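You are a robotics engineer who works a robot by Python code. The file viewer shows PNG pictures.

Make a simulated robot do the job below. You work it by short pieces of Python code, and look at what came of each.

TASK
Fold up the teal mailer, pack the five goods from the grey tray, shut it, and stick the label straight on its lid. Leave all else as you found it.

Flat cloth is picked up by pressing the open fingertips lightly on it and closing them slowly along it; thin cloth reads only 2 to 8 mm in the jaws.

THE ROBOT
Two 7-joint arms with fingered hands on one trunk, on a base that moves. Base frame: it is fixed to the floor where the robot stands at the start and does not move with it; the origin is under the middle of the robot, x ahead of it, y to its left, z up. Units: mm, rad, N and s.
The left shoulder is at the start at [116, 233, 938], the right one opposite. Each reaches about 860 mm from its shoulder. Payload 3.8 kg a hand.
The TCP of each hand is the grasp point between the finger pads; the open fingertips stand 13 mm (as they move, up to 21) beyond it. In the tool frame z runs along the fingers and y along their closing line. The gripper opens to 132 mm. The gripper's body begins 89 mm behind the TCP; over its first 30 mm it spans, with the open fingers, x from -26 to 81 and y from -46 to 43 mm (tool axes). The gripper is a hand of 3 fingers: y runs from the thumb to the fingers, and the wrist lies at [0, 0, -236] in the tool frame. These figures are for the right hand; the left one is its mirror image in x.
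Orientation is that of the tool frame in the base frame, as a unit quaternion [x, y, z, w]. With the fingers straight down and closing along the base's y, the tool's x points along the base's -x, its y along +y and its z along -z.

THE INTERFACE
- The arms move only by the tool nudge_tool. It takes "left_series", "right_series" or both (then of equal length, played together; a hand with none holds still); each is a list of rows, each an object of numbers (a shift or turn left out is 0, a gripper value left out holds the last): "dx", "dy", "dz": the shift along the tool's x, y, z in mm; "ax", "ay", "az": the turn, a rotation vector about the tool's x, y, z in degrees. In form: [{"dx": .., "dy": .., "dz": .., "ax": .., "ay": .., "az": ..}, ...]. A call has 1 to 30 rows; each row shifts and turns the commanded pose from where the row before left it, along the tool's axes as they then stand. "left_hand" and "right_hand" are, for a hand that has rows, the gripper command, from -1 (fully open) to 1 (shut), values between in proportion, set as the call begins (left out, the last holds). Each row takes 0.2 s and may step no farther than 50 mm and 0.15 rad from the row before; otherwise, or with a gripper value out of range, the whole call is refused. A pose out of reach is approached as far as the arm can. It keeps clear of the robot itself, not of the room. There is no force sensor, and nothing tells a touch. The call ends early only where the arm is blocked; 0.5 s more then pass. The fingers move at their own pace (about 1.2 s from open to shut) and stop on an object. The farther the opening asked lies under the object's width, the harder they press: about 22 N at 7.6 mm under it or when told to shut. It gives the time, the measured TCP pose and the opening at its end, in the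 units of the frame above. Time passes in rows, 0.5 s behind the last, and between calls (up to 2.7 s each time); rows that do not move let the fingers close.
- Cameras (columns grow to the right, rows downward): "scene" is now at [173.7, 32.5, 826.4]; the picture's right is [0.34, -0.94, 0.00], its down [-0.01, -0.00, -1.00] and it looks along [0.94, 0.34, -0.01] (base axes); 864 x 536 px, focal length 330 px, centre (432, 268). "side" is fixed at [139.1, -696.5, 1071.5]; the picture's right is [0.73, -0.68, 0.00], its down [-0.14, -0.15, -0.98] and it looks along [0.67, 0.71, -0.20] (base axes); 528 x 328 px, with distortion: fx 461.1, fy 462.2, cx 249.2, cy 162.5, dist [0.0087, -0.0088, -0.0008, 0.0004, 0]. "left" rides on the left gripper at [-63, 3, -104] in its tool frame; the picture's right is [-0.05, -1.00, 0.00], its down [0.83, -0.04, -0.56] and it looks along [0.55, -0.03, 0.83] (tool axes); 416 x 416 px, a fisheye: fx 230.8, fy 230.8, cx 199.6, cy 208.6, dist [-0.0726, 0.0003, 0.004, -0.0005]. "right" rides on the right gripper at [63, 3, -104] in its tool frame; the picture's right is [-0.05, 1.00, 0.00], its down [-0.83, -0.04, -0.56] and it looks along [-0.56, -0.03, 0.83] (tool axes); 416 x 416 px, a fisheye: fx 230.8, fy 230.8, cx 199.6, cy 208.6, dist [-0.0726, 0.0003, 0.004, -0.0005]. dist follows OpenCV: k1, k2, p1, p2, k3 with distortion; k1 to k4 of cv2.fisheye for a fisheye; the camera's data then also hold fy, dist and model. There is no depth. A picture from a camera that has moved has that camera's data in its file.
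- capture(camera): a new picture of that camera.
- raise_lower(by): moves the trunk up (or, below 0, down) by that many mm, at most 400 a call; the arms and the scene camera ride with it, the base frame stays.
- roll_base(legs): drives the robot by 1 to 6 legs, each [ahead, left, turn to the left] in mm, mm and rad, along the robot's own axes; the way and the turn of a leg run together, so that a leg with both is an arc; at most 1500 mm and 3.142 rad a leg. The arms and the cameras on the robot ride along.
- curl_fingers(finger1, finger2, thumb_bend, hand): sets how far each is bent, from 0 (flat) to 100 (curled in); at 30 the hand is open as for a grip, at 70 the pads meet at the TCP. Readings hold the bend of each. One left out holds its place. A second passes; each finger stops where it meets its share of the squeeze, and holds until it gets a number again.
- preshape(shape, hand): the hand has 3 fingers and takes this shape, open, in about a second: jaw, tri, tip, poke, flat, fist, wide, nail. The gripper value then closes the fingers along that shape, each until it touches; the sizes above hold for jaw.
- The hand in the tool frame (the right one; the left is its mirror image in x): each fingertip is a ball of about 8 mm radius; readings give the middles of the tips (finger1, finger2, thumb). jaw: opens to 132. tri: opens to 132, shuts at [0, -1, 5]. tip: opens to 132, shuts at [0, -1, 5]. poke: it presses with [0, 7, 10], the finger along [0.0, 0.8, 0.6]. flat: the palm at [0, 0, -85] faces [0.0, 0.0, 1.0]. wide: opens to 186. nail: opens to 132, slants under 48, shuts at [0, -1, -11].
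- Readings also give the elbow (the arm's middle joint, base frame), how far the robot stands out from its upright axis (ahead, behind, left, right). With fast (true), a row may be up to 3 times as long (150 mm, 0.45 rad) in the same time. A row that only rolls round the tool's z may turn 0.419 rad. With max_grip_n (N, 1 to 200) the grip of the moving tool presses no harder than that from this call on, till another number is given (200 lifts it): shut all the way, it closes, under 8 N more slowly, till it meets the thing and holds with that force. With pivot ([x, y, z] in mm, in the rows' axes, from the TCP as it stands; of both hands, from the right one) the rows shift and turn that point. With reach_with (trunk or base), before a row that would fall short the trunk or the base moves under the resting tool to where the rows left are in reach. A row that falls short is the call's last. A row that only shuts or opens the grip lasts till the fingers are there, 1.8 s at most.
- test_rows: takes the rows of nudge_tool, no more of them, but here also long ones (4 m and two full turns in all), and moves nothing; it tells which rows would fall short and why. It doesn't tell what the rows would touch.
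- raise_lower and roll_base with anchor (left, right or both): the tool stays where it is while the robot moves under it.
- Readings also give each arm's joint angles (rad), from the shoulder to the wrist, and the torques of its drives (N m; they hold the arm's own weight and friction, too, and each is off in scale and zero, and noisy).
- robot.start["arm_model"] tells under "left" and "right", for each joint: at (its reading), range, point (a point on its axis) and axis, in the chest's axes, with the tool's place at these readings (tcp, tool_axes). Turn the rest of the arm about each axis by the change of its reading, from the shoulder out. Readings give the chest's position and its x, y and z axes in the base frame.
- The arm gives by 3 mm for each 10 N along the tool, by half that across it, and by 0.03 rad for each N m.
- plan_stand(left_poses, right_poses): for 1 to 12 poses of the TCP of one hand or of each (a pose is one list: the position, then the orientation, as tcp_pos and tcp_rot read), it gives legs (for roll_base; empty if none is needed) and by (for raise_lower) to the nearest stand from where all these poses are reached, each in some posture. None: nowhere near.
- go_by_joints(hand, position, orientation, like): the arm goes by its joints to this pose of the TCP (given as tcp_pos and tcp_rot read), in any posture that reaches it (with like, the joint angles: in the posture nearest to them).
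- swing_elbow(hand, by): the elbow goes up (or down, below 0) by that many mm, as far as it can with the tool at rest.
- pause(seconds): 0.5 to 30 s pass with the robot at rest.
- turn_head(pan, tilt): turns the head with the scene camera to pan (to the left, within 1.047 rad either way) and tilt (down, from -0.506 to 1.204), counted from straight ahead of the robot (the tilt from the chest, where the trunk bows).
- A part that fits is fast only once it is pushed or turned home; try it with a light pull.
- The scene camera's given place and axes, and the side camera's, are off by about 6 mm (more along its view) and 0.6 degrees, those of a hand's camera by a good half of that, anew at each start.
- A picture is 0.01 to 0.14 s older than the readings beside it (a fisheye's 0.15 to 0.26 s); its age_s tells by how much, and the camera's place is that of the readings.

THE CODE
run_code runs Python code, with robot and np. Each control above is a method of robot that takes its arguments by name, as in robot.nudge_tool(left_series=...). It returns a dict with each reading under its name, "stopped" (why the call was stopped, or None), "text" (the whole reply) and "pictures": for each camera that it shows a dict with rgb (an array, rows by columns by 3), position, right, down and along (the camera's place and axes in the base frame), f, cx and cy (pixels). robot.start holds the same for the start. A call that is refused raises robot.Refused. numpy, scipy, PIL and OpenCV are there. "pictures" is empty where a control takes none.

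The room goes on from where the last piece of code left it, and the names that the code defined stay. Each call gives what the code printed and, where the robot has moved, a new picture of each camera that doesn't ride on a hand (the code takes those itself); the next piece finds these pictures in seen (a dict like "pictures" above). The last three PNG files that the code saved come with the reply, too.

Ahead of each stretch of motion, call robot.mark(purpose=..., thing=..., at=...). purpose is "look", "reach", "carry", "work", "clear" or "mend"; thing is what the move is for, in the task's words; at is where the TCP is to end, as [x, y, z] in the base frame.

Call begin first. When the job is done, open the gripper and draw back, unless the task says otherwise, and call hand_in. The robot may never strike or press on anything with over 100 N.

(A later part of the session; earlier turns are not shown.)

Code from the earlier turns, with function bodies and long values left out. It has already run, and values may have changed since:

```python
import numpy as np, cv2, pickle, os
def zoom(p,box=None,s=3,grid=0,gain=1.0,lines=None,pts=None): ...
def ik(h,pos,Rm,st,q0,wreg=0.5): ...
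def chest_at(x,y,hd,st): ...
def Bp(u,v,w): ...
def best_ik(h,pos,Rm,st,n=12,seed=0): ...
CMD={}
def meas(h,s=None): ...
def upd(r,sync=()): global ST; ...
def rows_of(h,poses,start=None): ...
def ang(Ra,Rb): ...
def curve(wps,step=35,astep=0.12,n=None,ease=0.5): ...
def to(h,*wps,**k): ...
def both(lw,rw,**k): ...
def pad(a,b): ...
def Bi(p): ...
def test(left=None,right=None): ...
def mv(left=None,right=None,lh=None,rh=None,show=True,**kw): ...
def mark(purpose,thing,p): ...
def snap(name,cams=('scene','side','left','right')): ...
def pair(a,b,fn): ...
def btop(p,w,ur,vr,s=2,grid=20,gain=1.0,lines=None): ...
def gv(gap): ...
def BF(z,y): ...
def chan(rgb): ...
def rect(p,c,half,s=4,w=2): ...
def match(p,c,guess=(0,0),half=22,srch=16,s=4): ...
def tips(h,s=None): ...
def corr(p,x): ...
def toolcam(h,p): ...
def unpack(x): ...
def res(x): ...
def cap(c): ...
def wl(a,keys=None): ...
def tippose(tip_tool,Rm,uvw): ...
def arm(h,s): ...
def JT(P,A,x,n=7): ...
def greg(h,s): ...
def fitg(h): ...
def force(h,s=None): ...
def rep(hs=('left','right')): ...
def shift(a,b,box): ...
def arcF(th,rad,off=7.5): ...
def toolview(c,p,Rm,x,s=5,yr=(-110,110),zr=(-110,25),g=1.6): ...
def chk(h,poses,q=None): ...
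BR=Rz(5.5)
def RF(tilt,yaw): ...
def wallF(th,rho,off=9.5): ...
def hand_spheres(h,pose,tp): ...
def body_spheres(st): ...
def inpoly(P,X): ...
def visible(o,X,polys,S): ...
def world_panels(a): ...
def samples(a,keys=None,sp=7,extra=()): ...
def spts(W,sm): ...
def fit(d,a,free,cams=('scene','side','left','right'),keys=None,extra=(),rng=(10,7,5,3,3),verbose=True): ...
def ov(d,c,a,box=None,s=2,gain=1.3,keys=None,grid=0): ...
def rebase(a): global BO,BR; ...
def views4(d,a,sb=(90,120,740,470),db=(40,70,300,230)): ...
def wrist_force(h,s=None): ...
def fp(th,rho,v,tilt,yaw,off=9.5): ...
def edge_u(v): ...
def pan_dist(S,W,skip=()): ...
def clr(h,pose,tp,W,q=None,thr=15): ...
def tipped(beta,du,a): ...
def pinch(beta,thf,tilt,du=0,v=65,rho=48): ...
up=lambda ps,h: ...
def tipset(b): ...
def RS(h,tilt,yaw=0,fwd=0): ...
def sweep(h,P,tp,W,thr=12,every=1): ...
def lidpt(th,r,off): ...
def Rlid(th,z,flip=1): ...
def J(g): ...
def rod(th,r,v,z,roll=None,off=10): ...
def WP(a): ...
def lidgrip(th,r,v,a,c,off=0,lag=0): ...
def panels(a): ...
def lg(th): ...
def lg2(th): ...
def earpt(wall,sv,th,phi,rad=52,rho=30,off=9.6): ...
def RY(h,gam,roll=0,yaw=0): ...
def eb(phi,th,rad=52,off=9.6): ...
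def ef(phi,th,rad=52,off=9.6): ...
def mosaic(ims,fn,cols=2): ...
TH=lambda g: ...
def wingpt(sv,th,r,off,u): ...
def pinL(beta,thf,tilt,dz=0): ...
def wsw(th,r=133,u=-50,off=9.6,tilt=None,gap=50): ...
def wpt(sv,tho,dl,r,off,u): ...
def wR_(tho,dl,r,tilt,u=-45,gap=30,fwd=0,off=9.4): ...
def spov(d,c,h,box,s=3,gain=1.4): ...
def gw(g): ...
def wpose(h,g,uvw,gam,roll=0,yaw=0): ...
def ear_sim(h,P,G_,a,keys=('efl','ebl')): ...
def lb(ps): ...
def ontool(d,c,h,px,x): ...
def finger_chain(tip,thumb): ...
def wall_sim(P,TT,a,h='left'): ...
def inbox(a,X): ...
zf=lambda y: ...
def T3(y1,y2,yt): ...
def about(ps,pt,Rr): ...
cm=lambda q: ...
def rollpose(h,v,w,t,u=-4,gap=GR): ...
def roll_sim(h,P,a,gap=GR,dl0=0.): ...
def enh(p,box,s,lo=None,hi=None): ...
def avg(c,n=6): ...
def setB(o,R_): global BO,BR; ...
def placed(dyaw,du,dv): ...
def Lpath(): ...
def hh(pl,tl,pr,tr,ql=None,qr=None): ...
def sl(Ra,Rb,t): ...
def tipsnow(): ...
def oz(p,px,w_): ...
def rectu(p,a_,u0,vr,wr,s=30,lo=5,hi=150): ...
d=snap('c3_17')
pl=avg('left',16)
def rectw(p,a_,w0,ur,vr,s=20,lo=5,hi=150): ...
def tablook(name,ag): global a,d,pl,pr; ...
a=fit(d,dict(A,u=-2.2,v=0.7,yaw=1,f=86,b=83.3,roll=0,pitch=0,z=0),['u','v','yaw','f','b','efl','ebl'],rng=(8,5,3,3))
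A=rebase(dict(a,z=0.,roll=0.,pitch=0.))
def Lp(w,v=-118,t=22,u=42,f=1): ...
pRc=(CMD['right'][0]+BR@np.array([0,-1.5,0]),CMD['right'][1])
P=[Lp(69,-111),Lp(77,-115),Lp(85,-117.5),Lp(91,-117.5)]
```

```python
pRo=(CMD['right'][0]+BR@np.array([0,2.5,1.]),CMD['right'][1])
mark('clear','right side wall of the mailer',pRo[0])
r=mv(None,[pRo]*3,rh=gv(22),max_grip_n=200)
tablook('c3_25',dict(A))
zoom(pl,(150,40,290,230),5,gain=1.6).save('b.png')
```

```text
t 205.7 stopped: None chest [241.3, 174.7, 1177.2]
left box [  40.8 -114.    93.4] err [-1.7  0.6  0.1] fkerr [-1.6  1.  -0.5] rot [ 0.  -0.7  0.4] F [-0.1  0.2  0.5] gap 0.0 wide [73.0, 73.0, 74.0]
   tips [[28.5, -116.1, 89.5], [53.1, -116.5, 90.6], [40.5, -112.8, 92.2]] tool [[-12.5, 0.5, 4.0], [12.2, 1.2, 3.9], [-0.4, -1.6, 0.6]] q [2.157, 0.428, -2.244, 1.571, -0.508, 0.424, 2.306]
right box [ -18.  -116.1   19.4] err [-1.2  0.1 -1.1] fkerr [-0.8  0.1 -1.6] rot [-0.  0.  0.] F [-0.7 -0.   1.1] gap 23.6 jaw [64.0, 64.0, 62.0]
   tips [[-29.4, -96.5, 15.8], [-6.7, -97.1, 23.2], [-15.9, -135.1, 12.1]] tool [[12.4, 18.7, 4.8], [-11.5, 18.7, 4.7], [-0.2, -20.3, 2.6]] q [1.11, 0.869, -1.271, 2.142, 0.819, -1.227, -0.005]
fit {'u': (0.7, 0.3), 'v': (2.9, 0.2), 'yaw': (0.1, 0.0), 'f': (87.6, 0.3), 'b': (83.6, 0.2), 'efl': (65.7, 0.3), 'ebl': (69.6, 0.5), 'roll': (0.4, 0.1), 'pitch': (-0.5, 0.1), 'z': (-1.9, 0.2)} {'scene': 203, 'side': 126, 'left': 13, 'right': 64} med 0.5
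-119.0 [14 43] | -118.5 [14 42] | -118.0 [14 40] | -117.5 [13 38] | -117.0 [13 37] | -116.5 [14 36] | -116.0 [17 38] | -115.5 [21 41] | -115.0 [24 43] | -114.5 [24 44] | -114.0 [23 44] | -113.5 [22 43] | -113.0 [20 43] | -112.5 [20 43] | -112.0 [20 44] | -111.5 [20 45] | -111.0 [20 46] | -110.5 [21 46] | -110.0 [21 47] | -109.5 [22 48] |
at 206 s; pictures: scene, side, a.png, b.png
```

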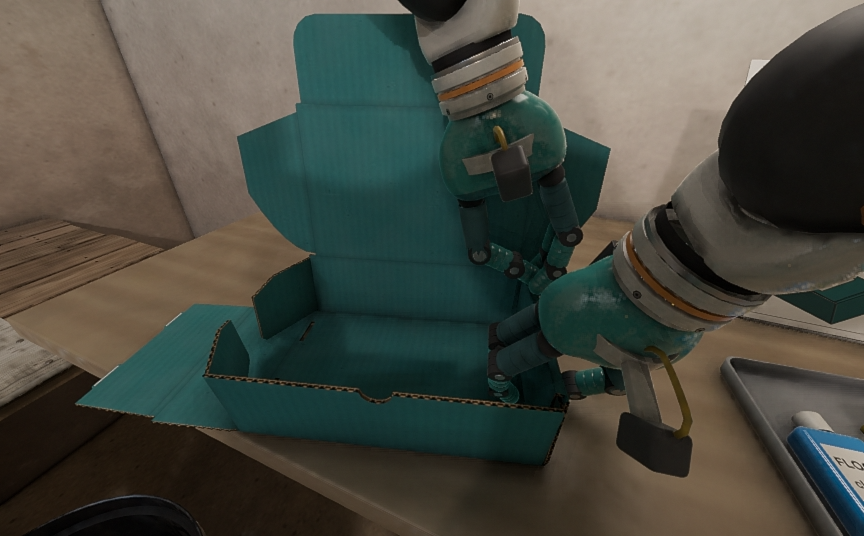

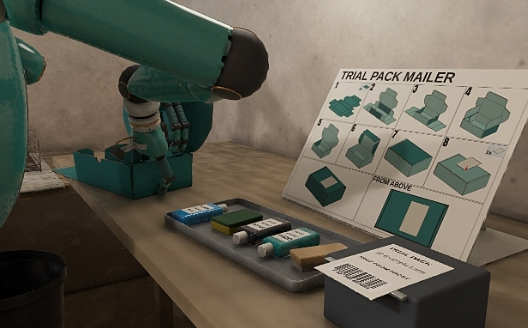

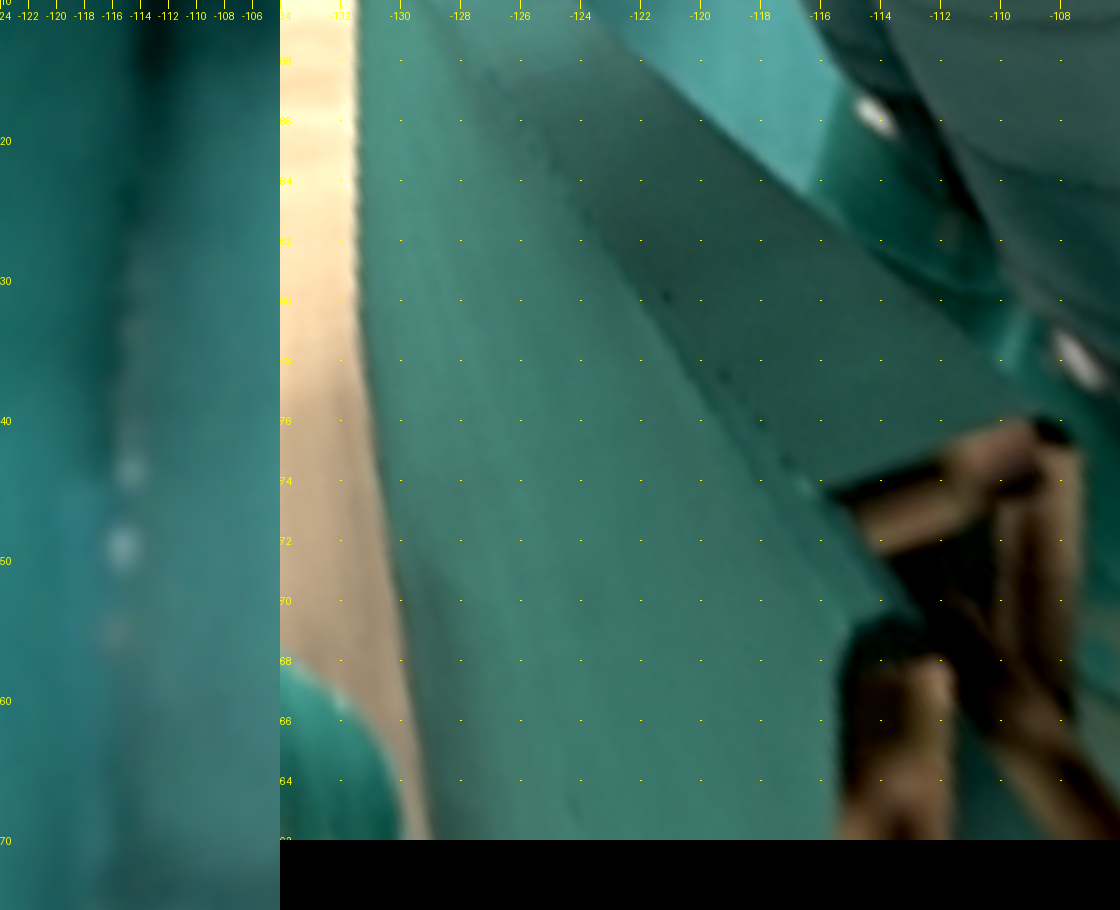

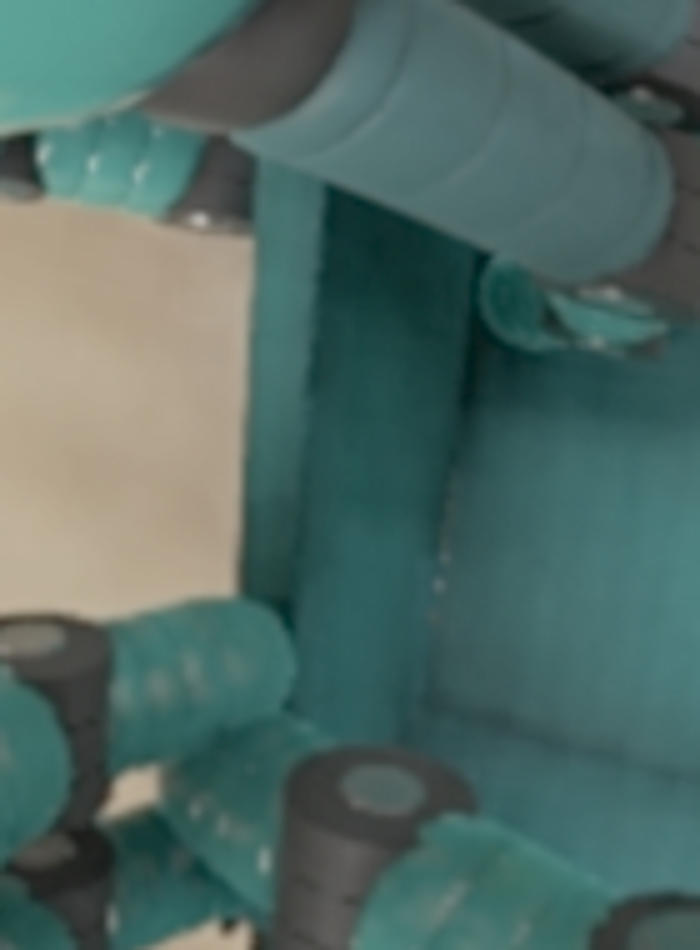

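```python
pl=avg('left',12);pr=avg('right',12)
im1=rectu(pr,a,72.5,(-134,-106),(62,90),s=24,lo=5,hi=200)
im2,raw=rectw(pl,a,76.5,(-25,40),(-128,-108),s=14,hi=150)
pair(im1,im2,'a.png')
for u_ in (-12,0,12,24):
    pf=raw[int((u_+25-4)*14):int((u_+25+4)*14)].mean(0);g_=np.gradient(pf[:,1]);gr=np.gradient(pf[:,0])
    print(u_,'outer',round(-128+gr[:140].argmin()/14,2),'inner',round(-128+(140+g_[140:].argmin())/14,2))
zoom(pr,(170,280,260,360),10,gain=1.6).save('b.png')
```

```text
-12 outer -122.64 inner -115.43
0 outer -123.0 inner -116.14
12 outer -123.43 inner -116.86
24 outer -123.86 inner -118.0
at 206 s; pictures: a.png, b.png
```

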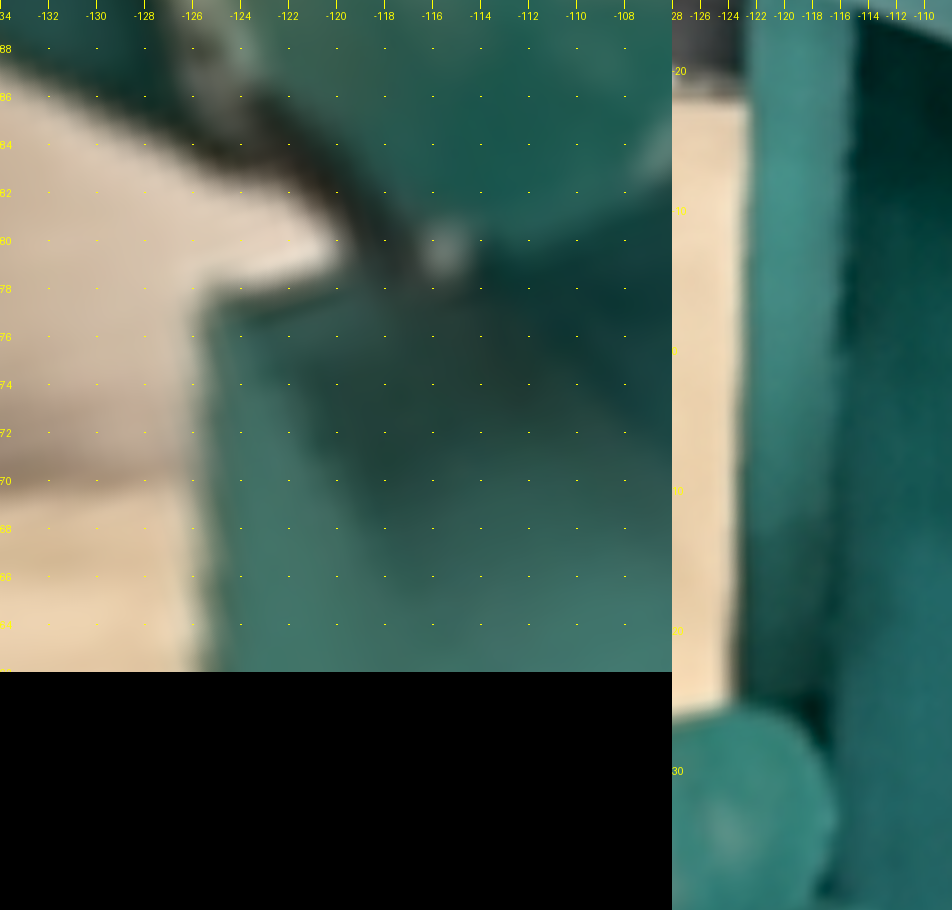

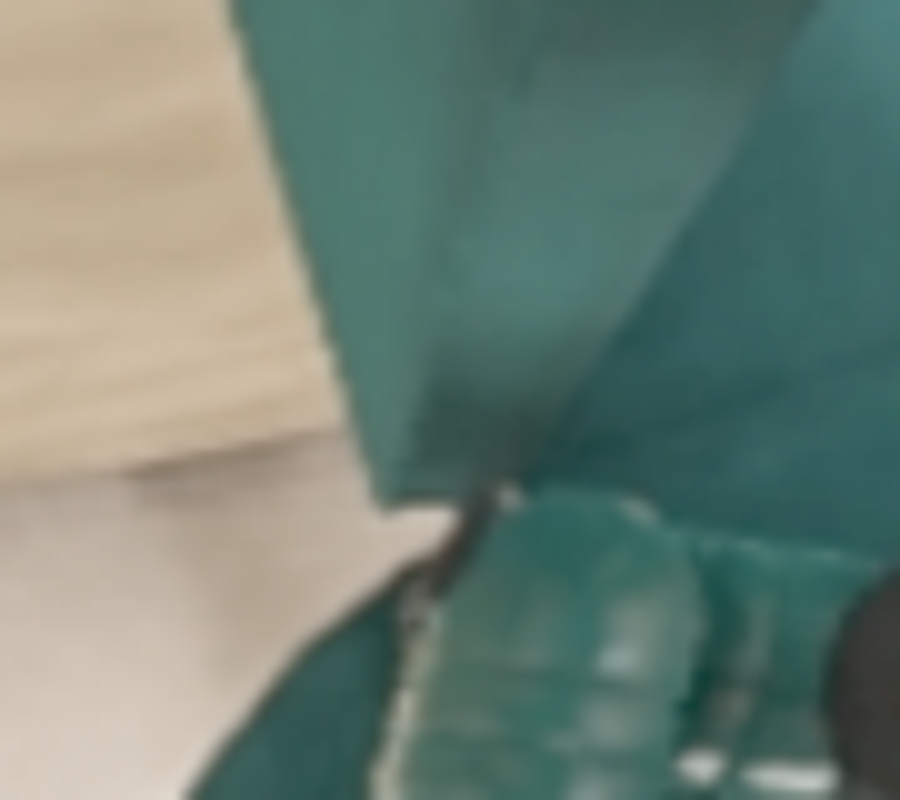

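```python
a=fit(d,dict(a,z=0,roll=0,pitch=0),['u','v','yaw','f','b','efl','ebl'],rng=(5,3,3));A=rebase(dict(a,z=0.,sr=70.,ir=110.,**{'or':90.}))
print([(v,round(edge_u(v))) for v in (120,256,274,300)])
W=world_panels(A)
for k in ('efl','ebl'): print(k,[Bi(x).round().astype(int).tolist() for x in W[k]])
def Rear(t,vth,u=1.5,wth=11.2,yt=102,f=0): return tippose(T3(102,102,yt)[2],RS('right',t,0,f),(u,vth,wth))
def earsim(h,seq,a_,show=True):
    a_=dict(a_)
    for lab,ps,tp in seq:
        S=hand_spheres(h,ps,tp);o={}
        for k in ('efl','ebl'):
            while a_[k]<130:
                dd=pan_dist(S,{k:world_panels(a_)[k]})[k]
                if dd[0]>=-0.2: break
                a_[k]+=1
            o[k]=(round(a_[k]),round(float(dd[0]),1),dd[1]%15)
        if show: print(lab,o,[Bi(ps[0]+ps[1]@np.array(t)).round().astype(int).tolist() for t in tp[1:]])
    return a_
for t,vth in [(13,-34),(15,-30),(11,-38)]:
    ps=Rear(t,vth);print('--',t,vth,Bi(ps[0]).round());chk('right',[ps])
    earsim('right',[(y,ps,T3(y,y,102)) for y in (102,94,86,78,70,60,50,42,36,30)],A)
```

```text
fit {'u': (-0.2, 0.2), 'v': (2.2, 0.1), 'yaw': (-0.0, 0.0), 'f': (86.3, 0.2), 'b': (83.6, 0.2), 'efl': (66.4, 0.3), 'ebl': (69.8, 0.5)} {'scene': 203, 'side': 110, 'left': 11, 'right': 61} med 0.53
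BO [664.83 263.9  800.2 ] yaw 3.9
[(120, -81), (256, -42), (274, -37), (300, -29)]
efl [[-76, 118, 4], [-11, 146, 8], [-14, 146, 60], [-38, 136, 71], [-81, 118, 72], [-76, 118, 4]]
ebl [[77, 118, 4], [9, 142, 11], [15, 142, 63], [40, 134, 73], [84, 117, 72], [77, 118, 4]]
-- 13 -34 [ 1. 69. 18.]
right q [ 1.32  0.25 -1.18  1.4   1.19 -1.36 -0.21] maxerr 0.0 margin 0.65 j 6 elbow [ 598.  -11. 1058.] wrist [ 665.  280. 1049.]
102 {'efl': (69, 0.2, 9), 'ebl': (73, -0.0, 8)} [[-11, 166, 54], [2, -34, 11]]
94 {'efl': (79, 0.7, 8), 'ebl': (82, 0.2, 7)} [[-11, 159, 45], [2, -34, 11]]
86 {'efl': (85, 0.2, 7), 'ebl': (88, 0.7, 7)} [[-11, 153, 38], [2, -34, 11]]
78 {'efl': (91, 0.7, 7), 'ebl': (93, 0.1, 6)} [[-10, 146, 33], [2, -34, 11]]
70 {'efl': (94, 0.7, 6), 'ebl': (96, 0.0, 6)} [[-11, 138, 29], [2, -34, 11]]
60 {'efl': (96, 0.7, 7), 'ebl': (97, 0.1, 6)} [[-11, 129, 27], [2, -34, 11]]
50 {'efl': (99, 0.9, 7), 'ebl': (99, -0.1, 6)} [[-11, 119, 25], [2, -34, 11]]
42 {'efl': (104, 0.7, 14), 'ebl': (105, 0.6, 14)} [[-10, 111, 23], [2, -34, 11]]
36 {'efl': (109, 0.9, 14), 'ebl': (110, 0.6, 14)} [[-11, 105, 22], [2, -34, 11]]
30 {'efl': (113, 0.1, 14), 'ebl': (115, 0.9, 14)} [[-11, 99, 20], [2, -34, 11]]
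-- 15 -30 [ 1. 73. 22.]
right q [ 1.31  0.26 -1.17  1.41  1.2  -1.33 -0.21] maxerr 0.0 margin 0.67 j 2 elbow [ 599.  -16. 1057.] wrist [ 666.  276. 1050.]
102 {'efl': (66, 5.2, 11), 'ebl': (70, 4.3, 9)} [[-11, 168, 61], [1, -30, 11]]
94 {'efl': (71, 0.4, 9), 'ebl': (73, -0.1, 9)} [[-11, 162, 52], [1, -30, 11]]
86 {'efl': (78, -0.2, 8), 'ebl': (81, 0.0, 8)} [[-11, 156, 45], [1, -30, 11]]
78 {'efl': (85, 0.4, 7), 'ebl': (88, 0.1, 7)} [[-11, 149, 39], [1, -30, 11]]
70 {'efl': (90, 0.6, 7), 'ebl': (92, 0.6, 7)} [[-11, 142, 35], [1, -30, 11]]
60 {'efl': (92, 0.1, 7), 'ebl': (94, 0.3, 7)} [[-11, 132, 33], [1, -30, 11]]
50 {'efl': (96, 0.6, 7), 'ebl': (97, 0.2, 7)} [[-11, 122, 30], [1, -30, 11]]
42 {'efl': (101, 0.7, 14), 'ebl': (102, 0.8, 14)} [[-11, 115, 28], [1, -30, 11]]
36 {'efl': (106, 0.8, 14), 'ebl': (107, 0.8, 14)} [[-11, 109, 26], [1, -30, 11]]
30 {'efl': (110, 0.0, 14), 'ebl': (111, -0.2, 14)} [[-11, 103, 25], [1, -30, 11]]
-- 11 -38 [ 2. 65. 15.]
right q [ 1.32  0.24 -1.19  1.38  1.19 -1.38 -0.21] maxerr 0.0 margin 0.62 j 6 elbow [ 598.   -7. 1059.] wrist [ 665.  284. 1047.]
102 {'efl': (78, 0.2, 7), 'ebl': (83, 0.5, 7)} [[-10, 163, 47], [2, -38, 11]]
94 {'efl': (86, 0.7, 7), 'ebl': (89, 0.3, 6)} [[-11, 156, 38], [2, -38, 11]]
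86 {'efl': (90, -0.2, 6), 'ebl': (93, -0.2, 6)} [[-10, 149, 32], [2, -38, 11]]
78 {'efl': (96, 0.3, 6), 'ebl': (99, 0.1, 4)} [[-10, 142, 27], [2, -38, 11]]
70 {'efl': (98, -0.1, 6), 'ebl': (101, -0.1, 4)} [[-10, 135, 23], [2, -38, 11]]
60 {'efl': (99, 0.0, 6), 'ebl': (101, 0.3, 4)} [[-11, 125, 21], [2, -38, 11]]
50 {'efl': (101, 0.1, 6), 'ebl': (102, 0.2, 4)} [[-10, 115, 19], [2, -38, 11]]
42 {'efl': (107, 0.5, 14), 'ebl': (108, 0.3, 14)} [[-10, 107, 18], [2, -38, 11]]
36 {'efl': (112, 0.8, 14), 'ebl': (113, 0.4, 14)} [[-11, 102, 17], [2, -38, 11]]
30 {'efl': (116, 0.2, 14), 'ebl': (118, 0.8, 14)} [[-10, 96, 16], [2, -38, 11]]
at 206 s; pictures: none, as the robot has not moved
```

```python
Wp=WP(A)
ear=Rear(18.5,-32)
earsim('right',[(y,ear,T3(y,y,102)) for y in (102,94,86,78,70,60,50,42)],A)
hovR=up(ear,24)
p0,R0=CMD['right']
PRw=[CMD['right'],(p0+BR@np.array([0,1,22]),R0),(p0+BR@np.array([2,4,70]),sl(R0,ear[1],0.15)),(Bp(-8,-70,122),sl(R0,ear[1],0.45)),(Bp(0,25,105),sl(R0,ear[1],0.85)),(Bp(1.5,62,72),ear[1])]
preL=lb(tippose(TH(50),RS('left',38),(-61,296,-11)))
q0=CMD['left'][1]
PLw=[CMD['left'],(Bp(36,-80,128),q0),(Bp(5,40,150),sl(q0,preL[1],0.25)),(Bp(-40,190,135),sl(q0,preL[1],0.65)),(Bp(-58,285,70),preL[1]),preL]
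PL=curve(PLw,step=42);PR=curve(PRw,step=40);print(len(PL),len(PR))
n=max(len(PL),len(PR)+2);PR=[CMD['right']]*0+curve(PRw,n=n);PL=pad(PL,n) if False else PL+[PL[-1]]*(n-len(PL))
ql=np.array(ST['left_joint angles']);qr=np.array(ST['right_joint angles'])
for i in range(n):
    ql,e1=ik('left',PL[i][0],PL[i][1],ST,ql,0.5);qr,e2=ik('right',PR[i][0],PR[i][1],ST,qr,0.5)
    tl_=J(min(50,(i+1)*25));tr_=J(min(60,22+(i+1)*25))
    f_=lambda h,ps,tp,q:{k:(float(v[0]),v[1]) for k,v in clr(h,ps,tp,Wp,q,12).items()}
    print(i,Bi(PL[i][0]).round(),f_('left',PL[i],tl_,ql),Bi(PR[i][0]).round(),f_('right',PR[i],tr_,qr),hh(PL[i],tl_,PR[i],tr_,ql,qr)[0])
print(ql,qr,clr('right',PR[-1],T3(102,102,102),Wp,qr,25))
```

```text
102 {'efl': (66, 10.3, 13), 'ebl': (70, 10.1, 12)} [[-10, 163, 73], [2, -32, 11]]
94 {'efl': (66, 0.9, 13), 'ebl': (70, 1.3, 12)} [[-10, 157, 63], [2, -32, 11]]
86 {'efl': (75, 0.5, 12), 'ebl': (77, -0.0, 11)} [[-11, 151, 56], [2, -32, 11]]
78 {'efl': (83, 0.4, 9), 'ebl': (85, 0.3, 8)} [[-10, 145, 50], [2, -32, 11]]
70 {'efl': (88, 0.3, 9), 'ebl': (91, 0.2, 8)} [[-11, 138, 46], [2, -32, 11]]
60 {'efl': (93, 0.5, 8), 'ebl': (95, 0.2, 8)} [[-11, 128, 42], [2, -32, 11]]
50 {'efl': (98, 0.4, 8), 'ebl': (100, 0.8, 8)} [[-10, 119, 39], [2, -32, 11]]
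42 {'efl': (103, -0.1, 14), 'ebl': (104, 0.1, 14)} [[-10, 111, 37], [2, -32, 11]]
16 9
0 [  41. -104.  109.] {} [ -17. -118.   31.] {'table': (10.2, 'th.14')} 29.4
1 [ 37. -86. 125.] {} [ -17. -117.   43.] {} 30.1
2 [ 32. -63. 134.] {} [ -16. -117.   59.] {} 27.8
3 [ 25. -32. 142.] {} [ -15. -116.   77.] {} 16.0
4 [ 15.   3. 148.] {} [ -14. -114.   93.] {} 27.8
5 [  5.  40. 150.] {} [ -12. -101.  109.] {} 47.0
6 [ -6.  78. 149.] {} [ -9. -80. 120.] {} 64.6
7 [-19. 117. 146.] {} [ -7. -60. 122.] {} 84.1
8 [-31. 155. 141.] {} [ -5. -39. 120.] {} 101.9
9 [-40. 190. 135.] {} [ -3. -18. 116.] {} 116.7
10 [-48. 229. 122.] {} [ -2.   3. 112.] {} 136.3
11 [-54. 264. 101.] {} [ -0.  20. 107.] {} 156.8
12 [-58. 283.  78.] {} [  1.  34. 100.] {} 164.9
13 [-58. 284.  56.] {} [ 1. 46. 90.] {} 156.6
14 [-58. 280.  32.] {'table': (-0.9, 'th.14')} [ 1. 55. 80.] {} 146.8
15 [-59. 273.  11.] {'table': (-21.6, 'th.14')} [ 1. 62. 72.] {} 135.9
[ 1.58  1.45 -2.23  1.7  -0.29  0.69  1.05] [ 1.39  0.38 -1.18  1.55  1.32 -1.3  -0.16] {}
at 206 s; pictures: none, as the robot has not moved
```

```python
print(oz(d['scene'],(5,318),0).round())
mark('reach','left side wall and its ears',preL[0])
r=mv(PL,PR,lh=gw(50),rh=gv(70),show=False)
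r=upd(robot.curl_fingers(finger1=0,finger2=0,thumb_bend=0,hand='right'));rep()
d=snap('c4_0');a=fit(d,A,['u','v','yaw','f','b','efl','ebl']);views4(d,a)
```

```text
[ 22. 466.   0.]
t 211.4 stopped: None chest [241.2, 174.7, 1177.4]
left box [-63.2 272.6  10.5] err [-4.3  0.  -0.4] fkerr [-2.8  0.  -0.5] rot [-0.1 -0.8  0.5] F [ 0.2  0.1 -0.7] gap 49.7 wide [55.0, 55.0, 55.0]
   tips [[-75.6, 243.3, 25.7], [-51.1, 242.4, 26.7], [-63.1, 296.5, -13.2]] tool [[-12.5, 32.5, 5.9], [12.0, 33.8, 6.1], [-0.1, -33.4, 3.9]] q [1.463, 1.501, -2.082, 1.728, -0.398, 0.684, 1.126]
right box [ 1.2 62.8 72. ] err [-0.3  0.8  0. ] fkerr [-0.1  0.3 -1.6] rot [ 0.   0.1 -0.1] F [-0.1 -1.2  0.2] gap 147.1 fingers [20.0, 20.0, 33.0]
   tips [[-10.6, 142.9, 101.9], [13.3, 141.7, 102.8], [0.8, -10.2, 47.7]] tool [[11.9, 85.5, -2.8], [-12.0, 84.6, -4.1], [0.3, -76.9, -0.2]] q [1.391, 0.384, -1.187, 1.548, 1.318, -1.286, -0.155]
fit {'u': (-0.0, 0.2), 'v': (-0.3, 0.2), 'yaw': (0.2, 0.1), 'f': (86.0, 0.2), 'b': (83.6, 0.2), 'efl': (66.3, 0.3), 'ebl': (69.7, 0.4)} {'scene': 202, 'side': 135, 'left': 123, 'right': 109} med 0.54
at 211 s; pictures: scene, side, a.png, b.png, c.png
```

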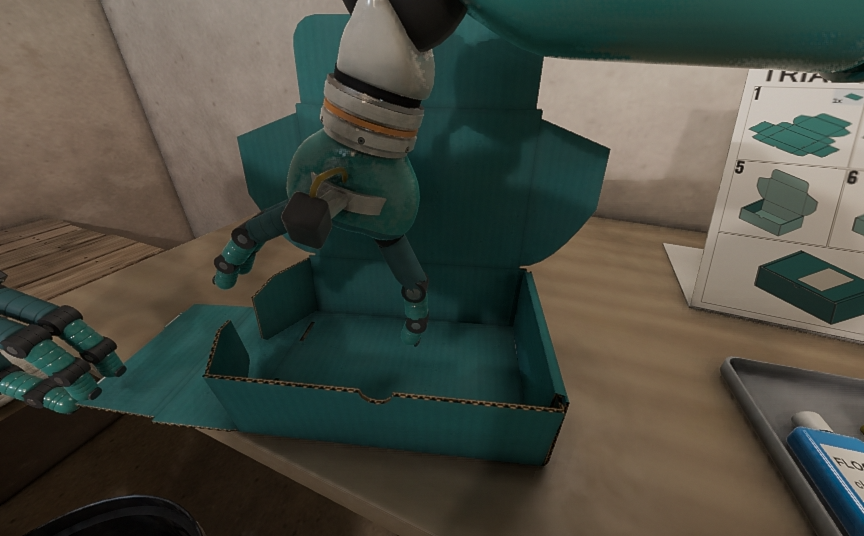

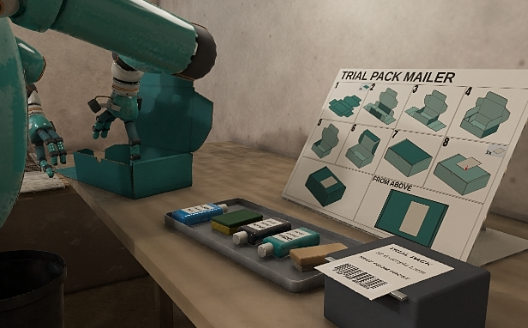

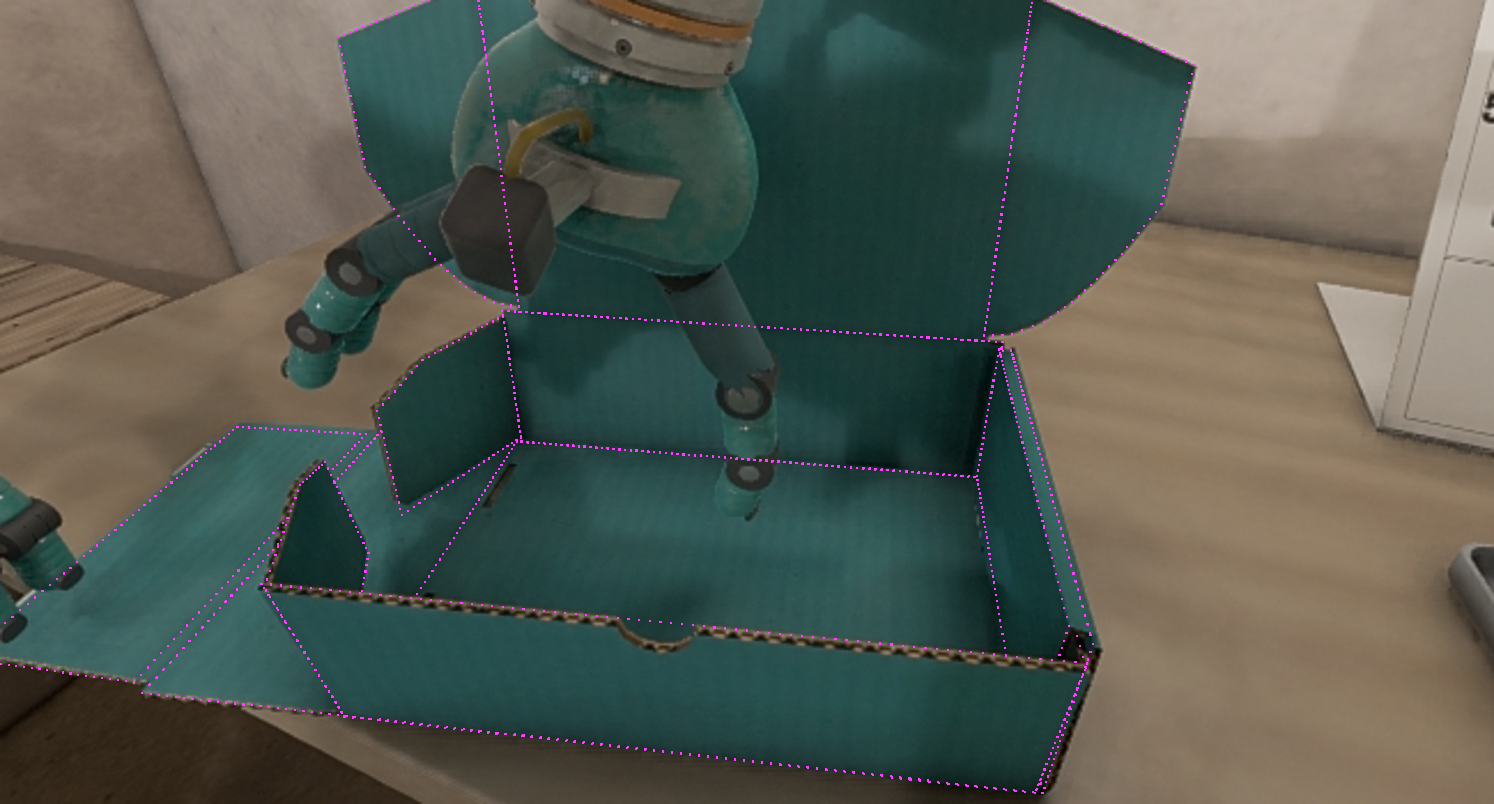

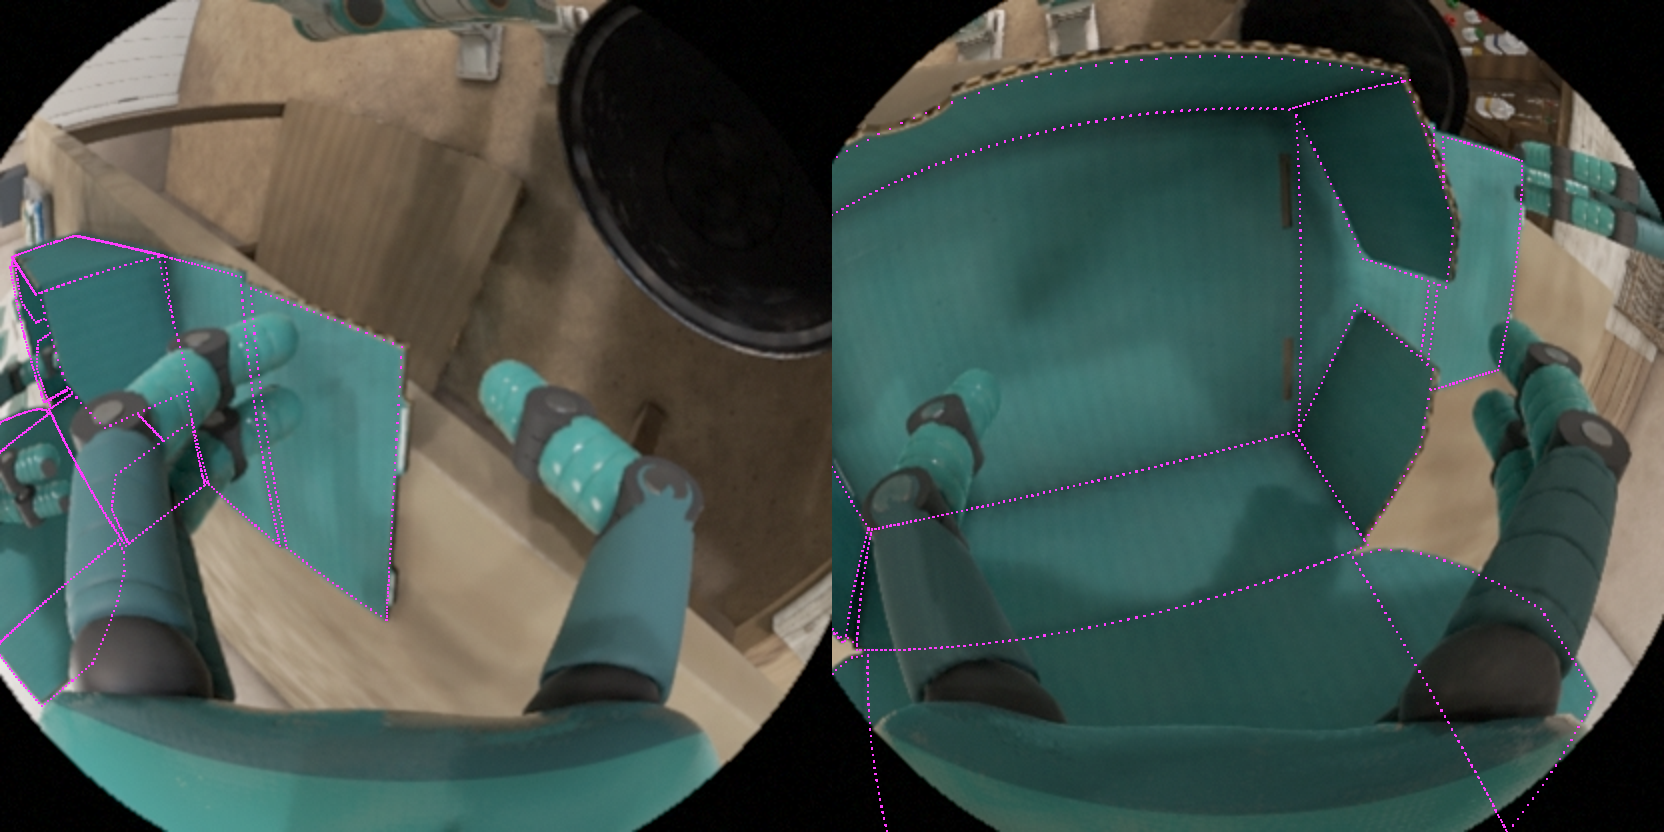

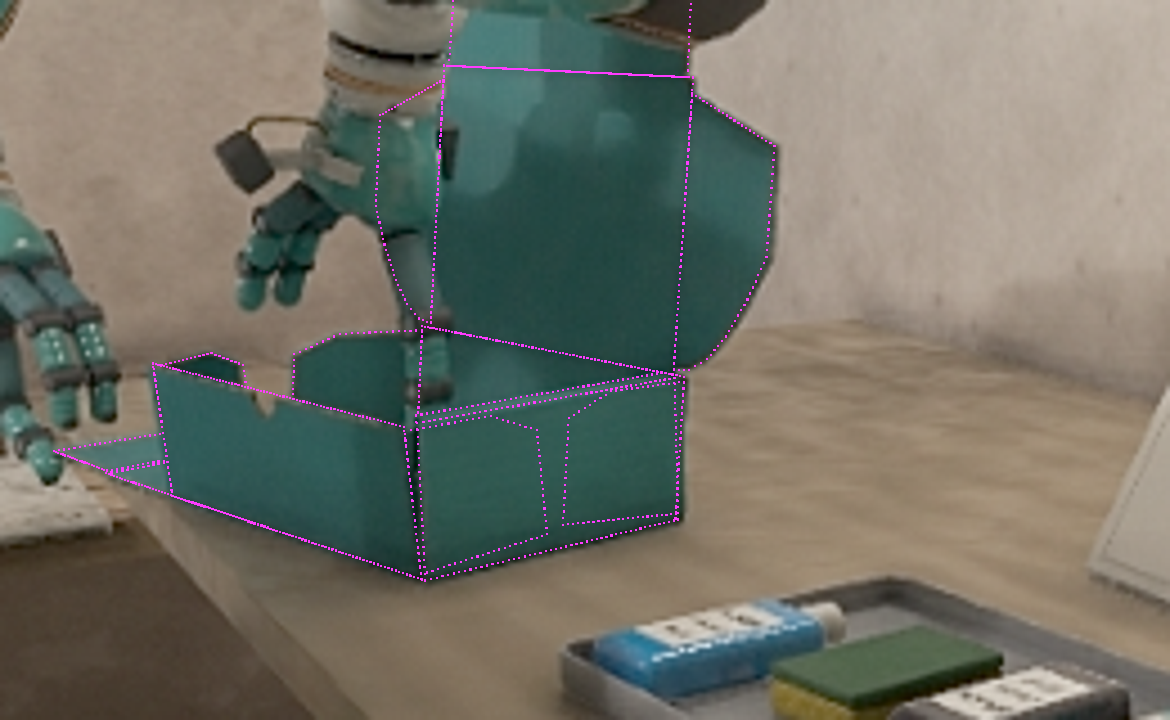

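```python
print(tipsnow())
ps_=avg('scene',12)
enh(ps_,(490,300,580,420),8,5,110).save('a.png')
print(tipsnow())
```

```text
{'left': array([[-15.6,  33.3,   5.9],
       [  8.4,  33.8,   6.3],
       [ -4. , -33.3,   4.6]]), 'right': array([[ 11.7,  85.1,  -1.9],
       [-12.3,  84.5,  -2.1],
       [  0.1, -77.2,   0.7]])}
{'left': array([[-15.6,  33.3,   5.9],
       [  8.4,  33.8,   6.3],
       [ -4. , -33.3,   4.6]]), 'right': array([[ 11.7,  85.1,  -1.9],
       [-12.3,  84.5,  -2.1],
       [  0.1, -77.2,   0.7]])}
at 211 s; pictures: scene, side, a.png
```

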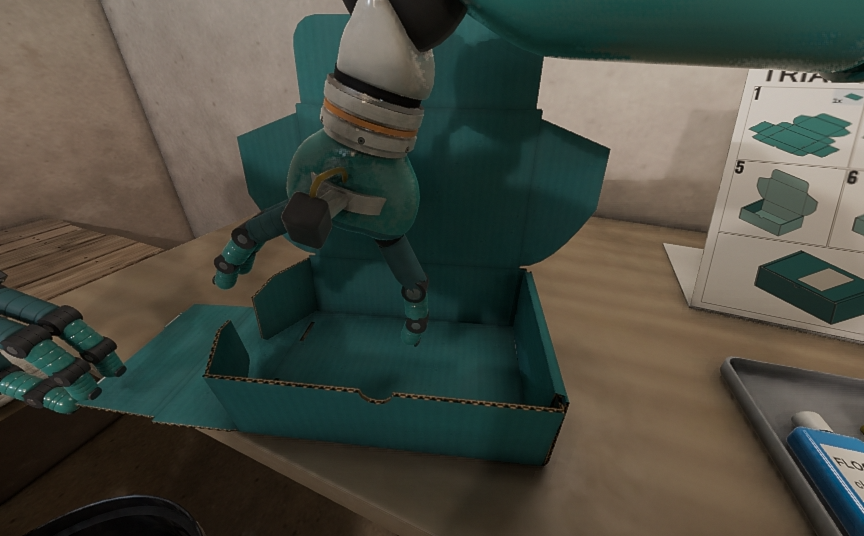

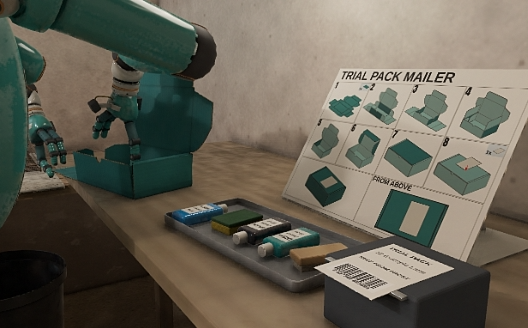

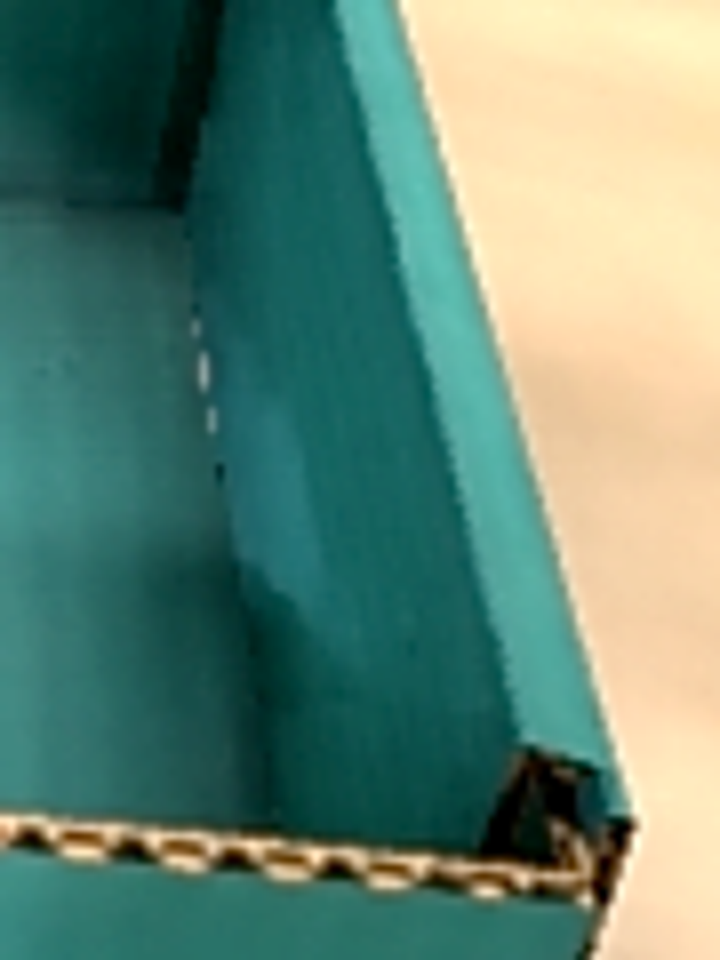

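```python
r=upd(robot.preshape(shape='wide',hand='right'));rep(('right',))
print(tipsnow()['right'])
```

```text
t 212.3 stopped: None chest [241.2, 174.6, 1177.4]
right box [ 1.1 62.8 72. ] err [-0.4  0.8  0. ] fkerr [-0.1  0.2 -1.6] rot [ 0.   0.1 -0.1] F [-0.1 -1.1  0. ] gap 184.3 wide [4.0, 3.0, 0.0]
   tips [[-10.2, 153.9, 113.7], [13.0, 154.1, 115.6], [1.0, -38.6, 53.8]] tool [[11.5, 99.6, -10.5], [-11.7, 100.5, -12.3], [0.0, -101.9, -15.0]] q [1.391, 0.384, -1.187, 1.548, 1.318, -1.286, -0.155]
[[  11.9   99.4   -9.8]
 [ -12.2  101.3  -11.2]
 [  -0.  -102.   -13.9]]
at 212 s; pictures: scene, side
```

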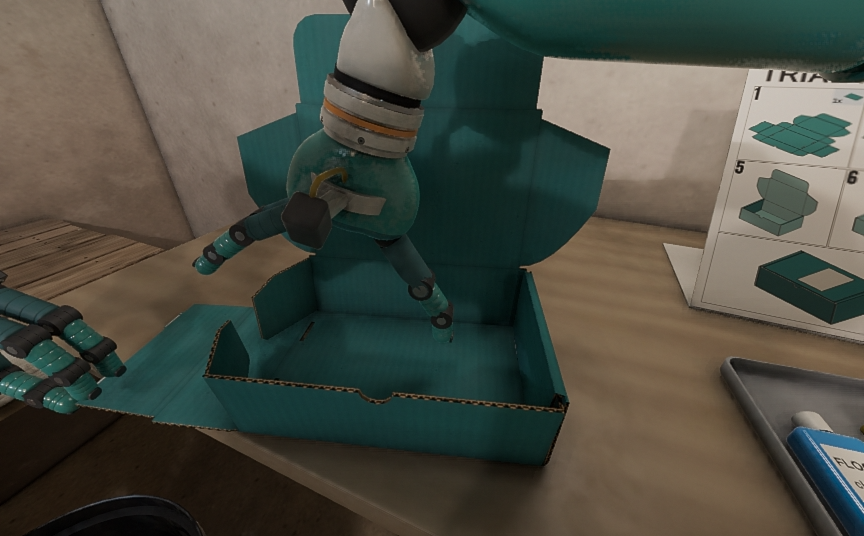

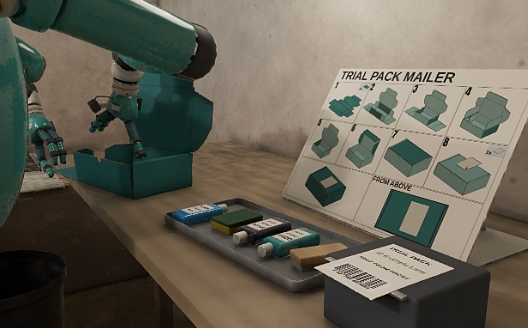

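```python
A=rebase(dict(a,z=0.))
THR=(0,-101.9,-15.)
def Rear(t,vth=-32,wth=5.5,u=2.): return tippose(THR,RS('right',t),(u,vth,wth))
bl=meas('left')[0]-CMD['left'][0]
def Lt(uvw,t,g=50):
    p_,R_=tippose(TH(g),RS('left',t),uvw);return (p_-bl,R_)
PR=curve([CMD['right'],Rear(19.5,-32,16)],n=3)+[Rear(19.5,-32,10),Rear(19.5,-32,5.5)]
PL=curve([CMD['left'],Lt((-60,256,-12),38)],n=5)
mark('reach','left ears and the left wing\'s corner',PR[-1][0])
r=mv(PL,PR)
d=snap('c4_1');a=fit(d,A,['u','v','yaw','f','b','efl','ebl']);views4(d,a)
```

```text
BO [664.81 263.62 800.2 ] yaw 4.09
t 213.7 stopped: None chest [240.8, 175.9, 1178.8]
left box [-60.1 232.3  13.2] err [-4.4  0.1  0.7] fkerr [-3.6  0.5  1. ] rot [-0.2 -0.7  0.4] F [ 0.3  0.  -1.3] gap 50.2 wide [55.0, 55.0, 54.0]
   tips [[-72.6, 203.0, 28.5], [-48.1, 202.0, 29.5], [-60.1, 256.1, -10.5]] tool [[-12.5, 32.5, 5.9], [12.0, 33.8, 6.1], [-0.1, -33.4, 3.9]] q [1.51, 1.454, -2.103, 1.815, -0.44, 0.585, 1.23]
right box [ 0.8 70.8 26.6] err [-1.2  1.7  1.2] fkerr [-0.8  3.3  2.8] rot [-1.  0. -0.] F [-0.3 -2.7  9.2] gap 184.5 wide [4.0, 3.0, 0.0]
   tips [[-10.6, 161.9, 68.2], [12.6, 162.2, 70.2], [0.3, -30.6, 9.9]] tool [[11.5, 99.6, -10.5], [-11.7, 100.5, -12.3], [0.5, -101.5, -16.4]] q [1.335, 0.328, -1.227, 1.464, 1.265, -1.227, -0.197]
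fit {'u': (1.0, 0.2), 'v': (-1.7, 0.2), 'yaw': (0.2, 0.1), 'f': (85.6, 0.2), 'b': (84.1, 0.2), 'efl': (65.1, 0.3), 'ebl': (68.2, 0.5)} {'scene': 154, 'side': 123, 'left': 90, 'right': 42} med 0.56
at 214 s; pictures: scene, side, a.png, b.png, c.png
```

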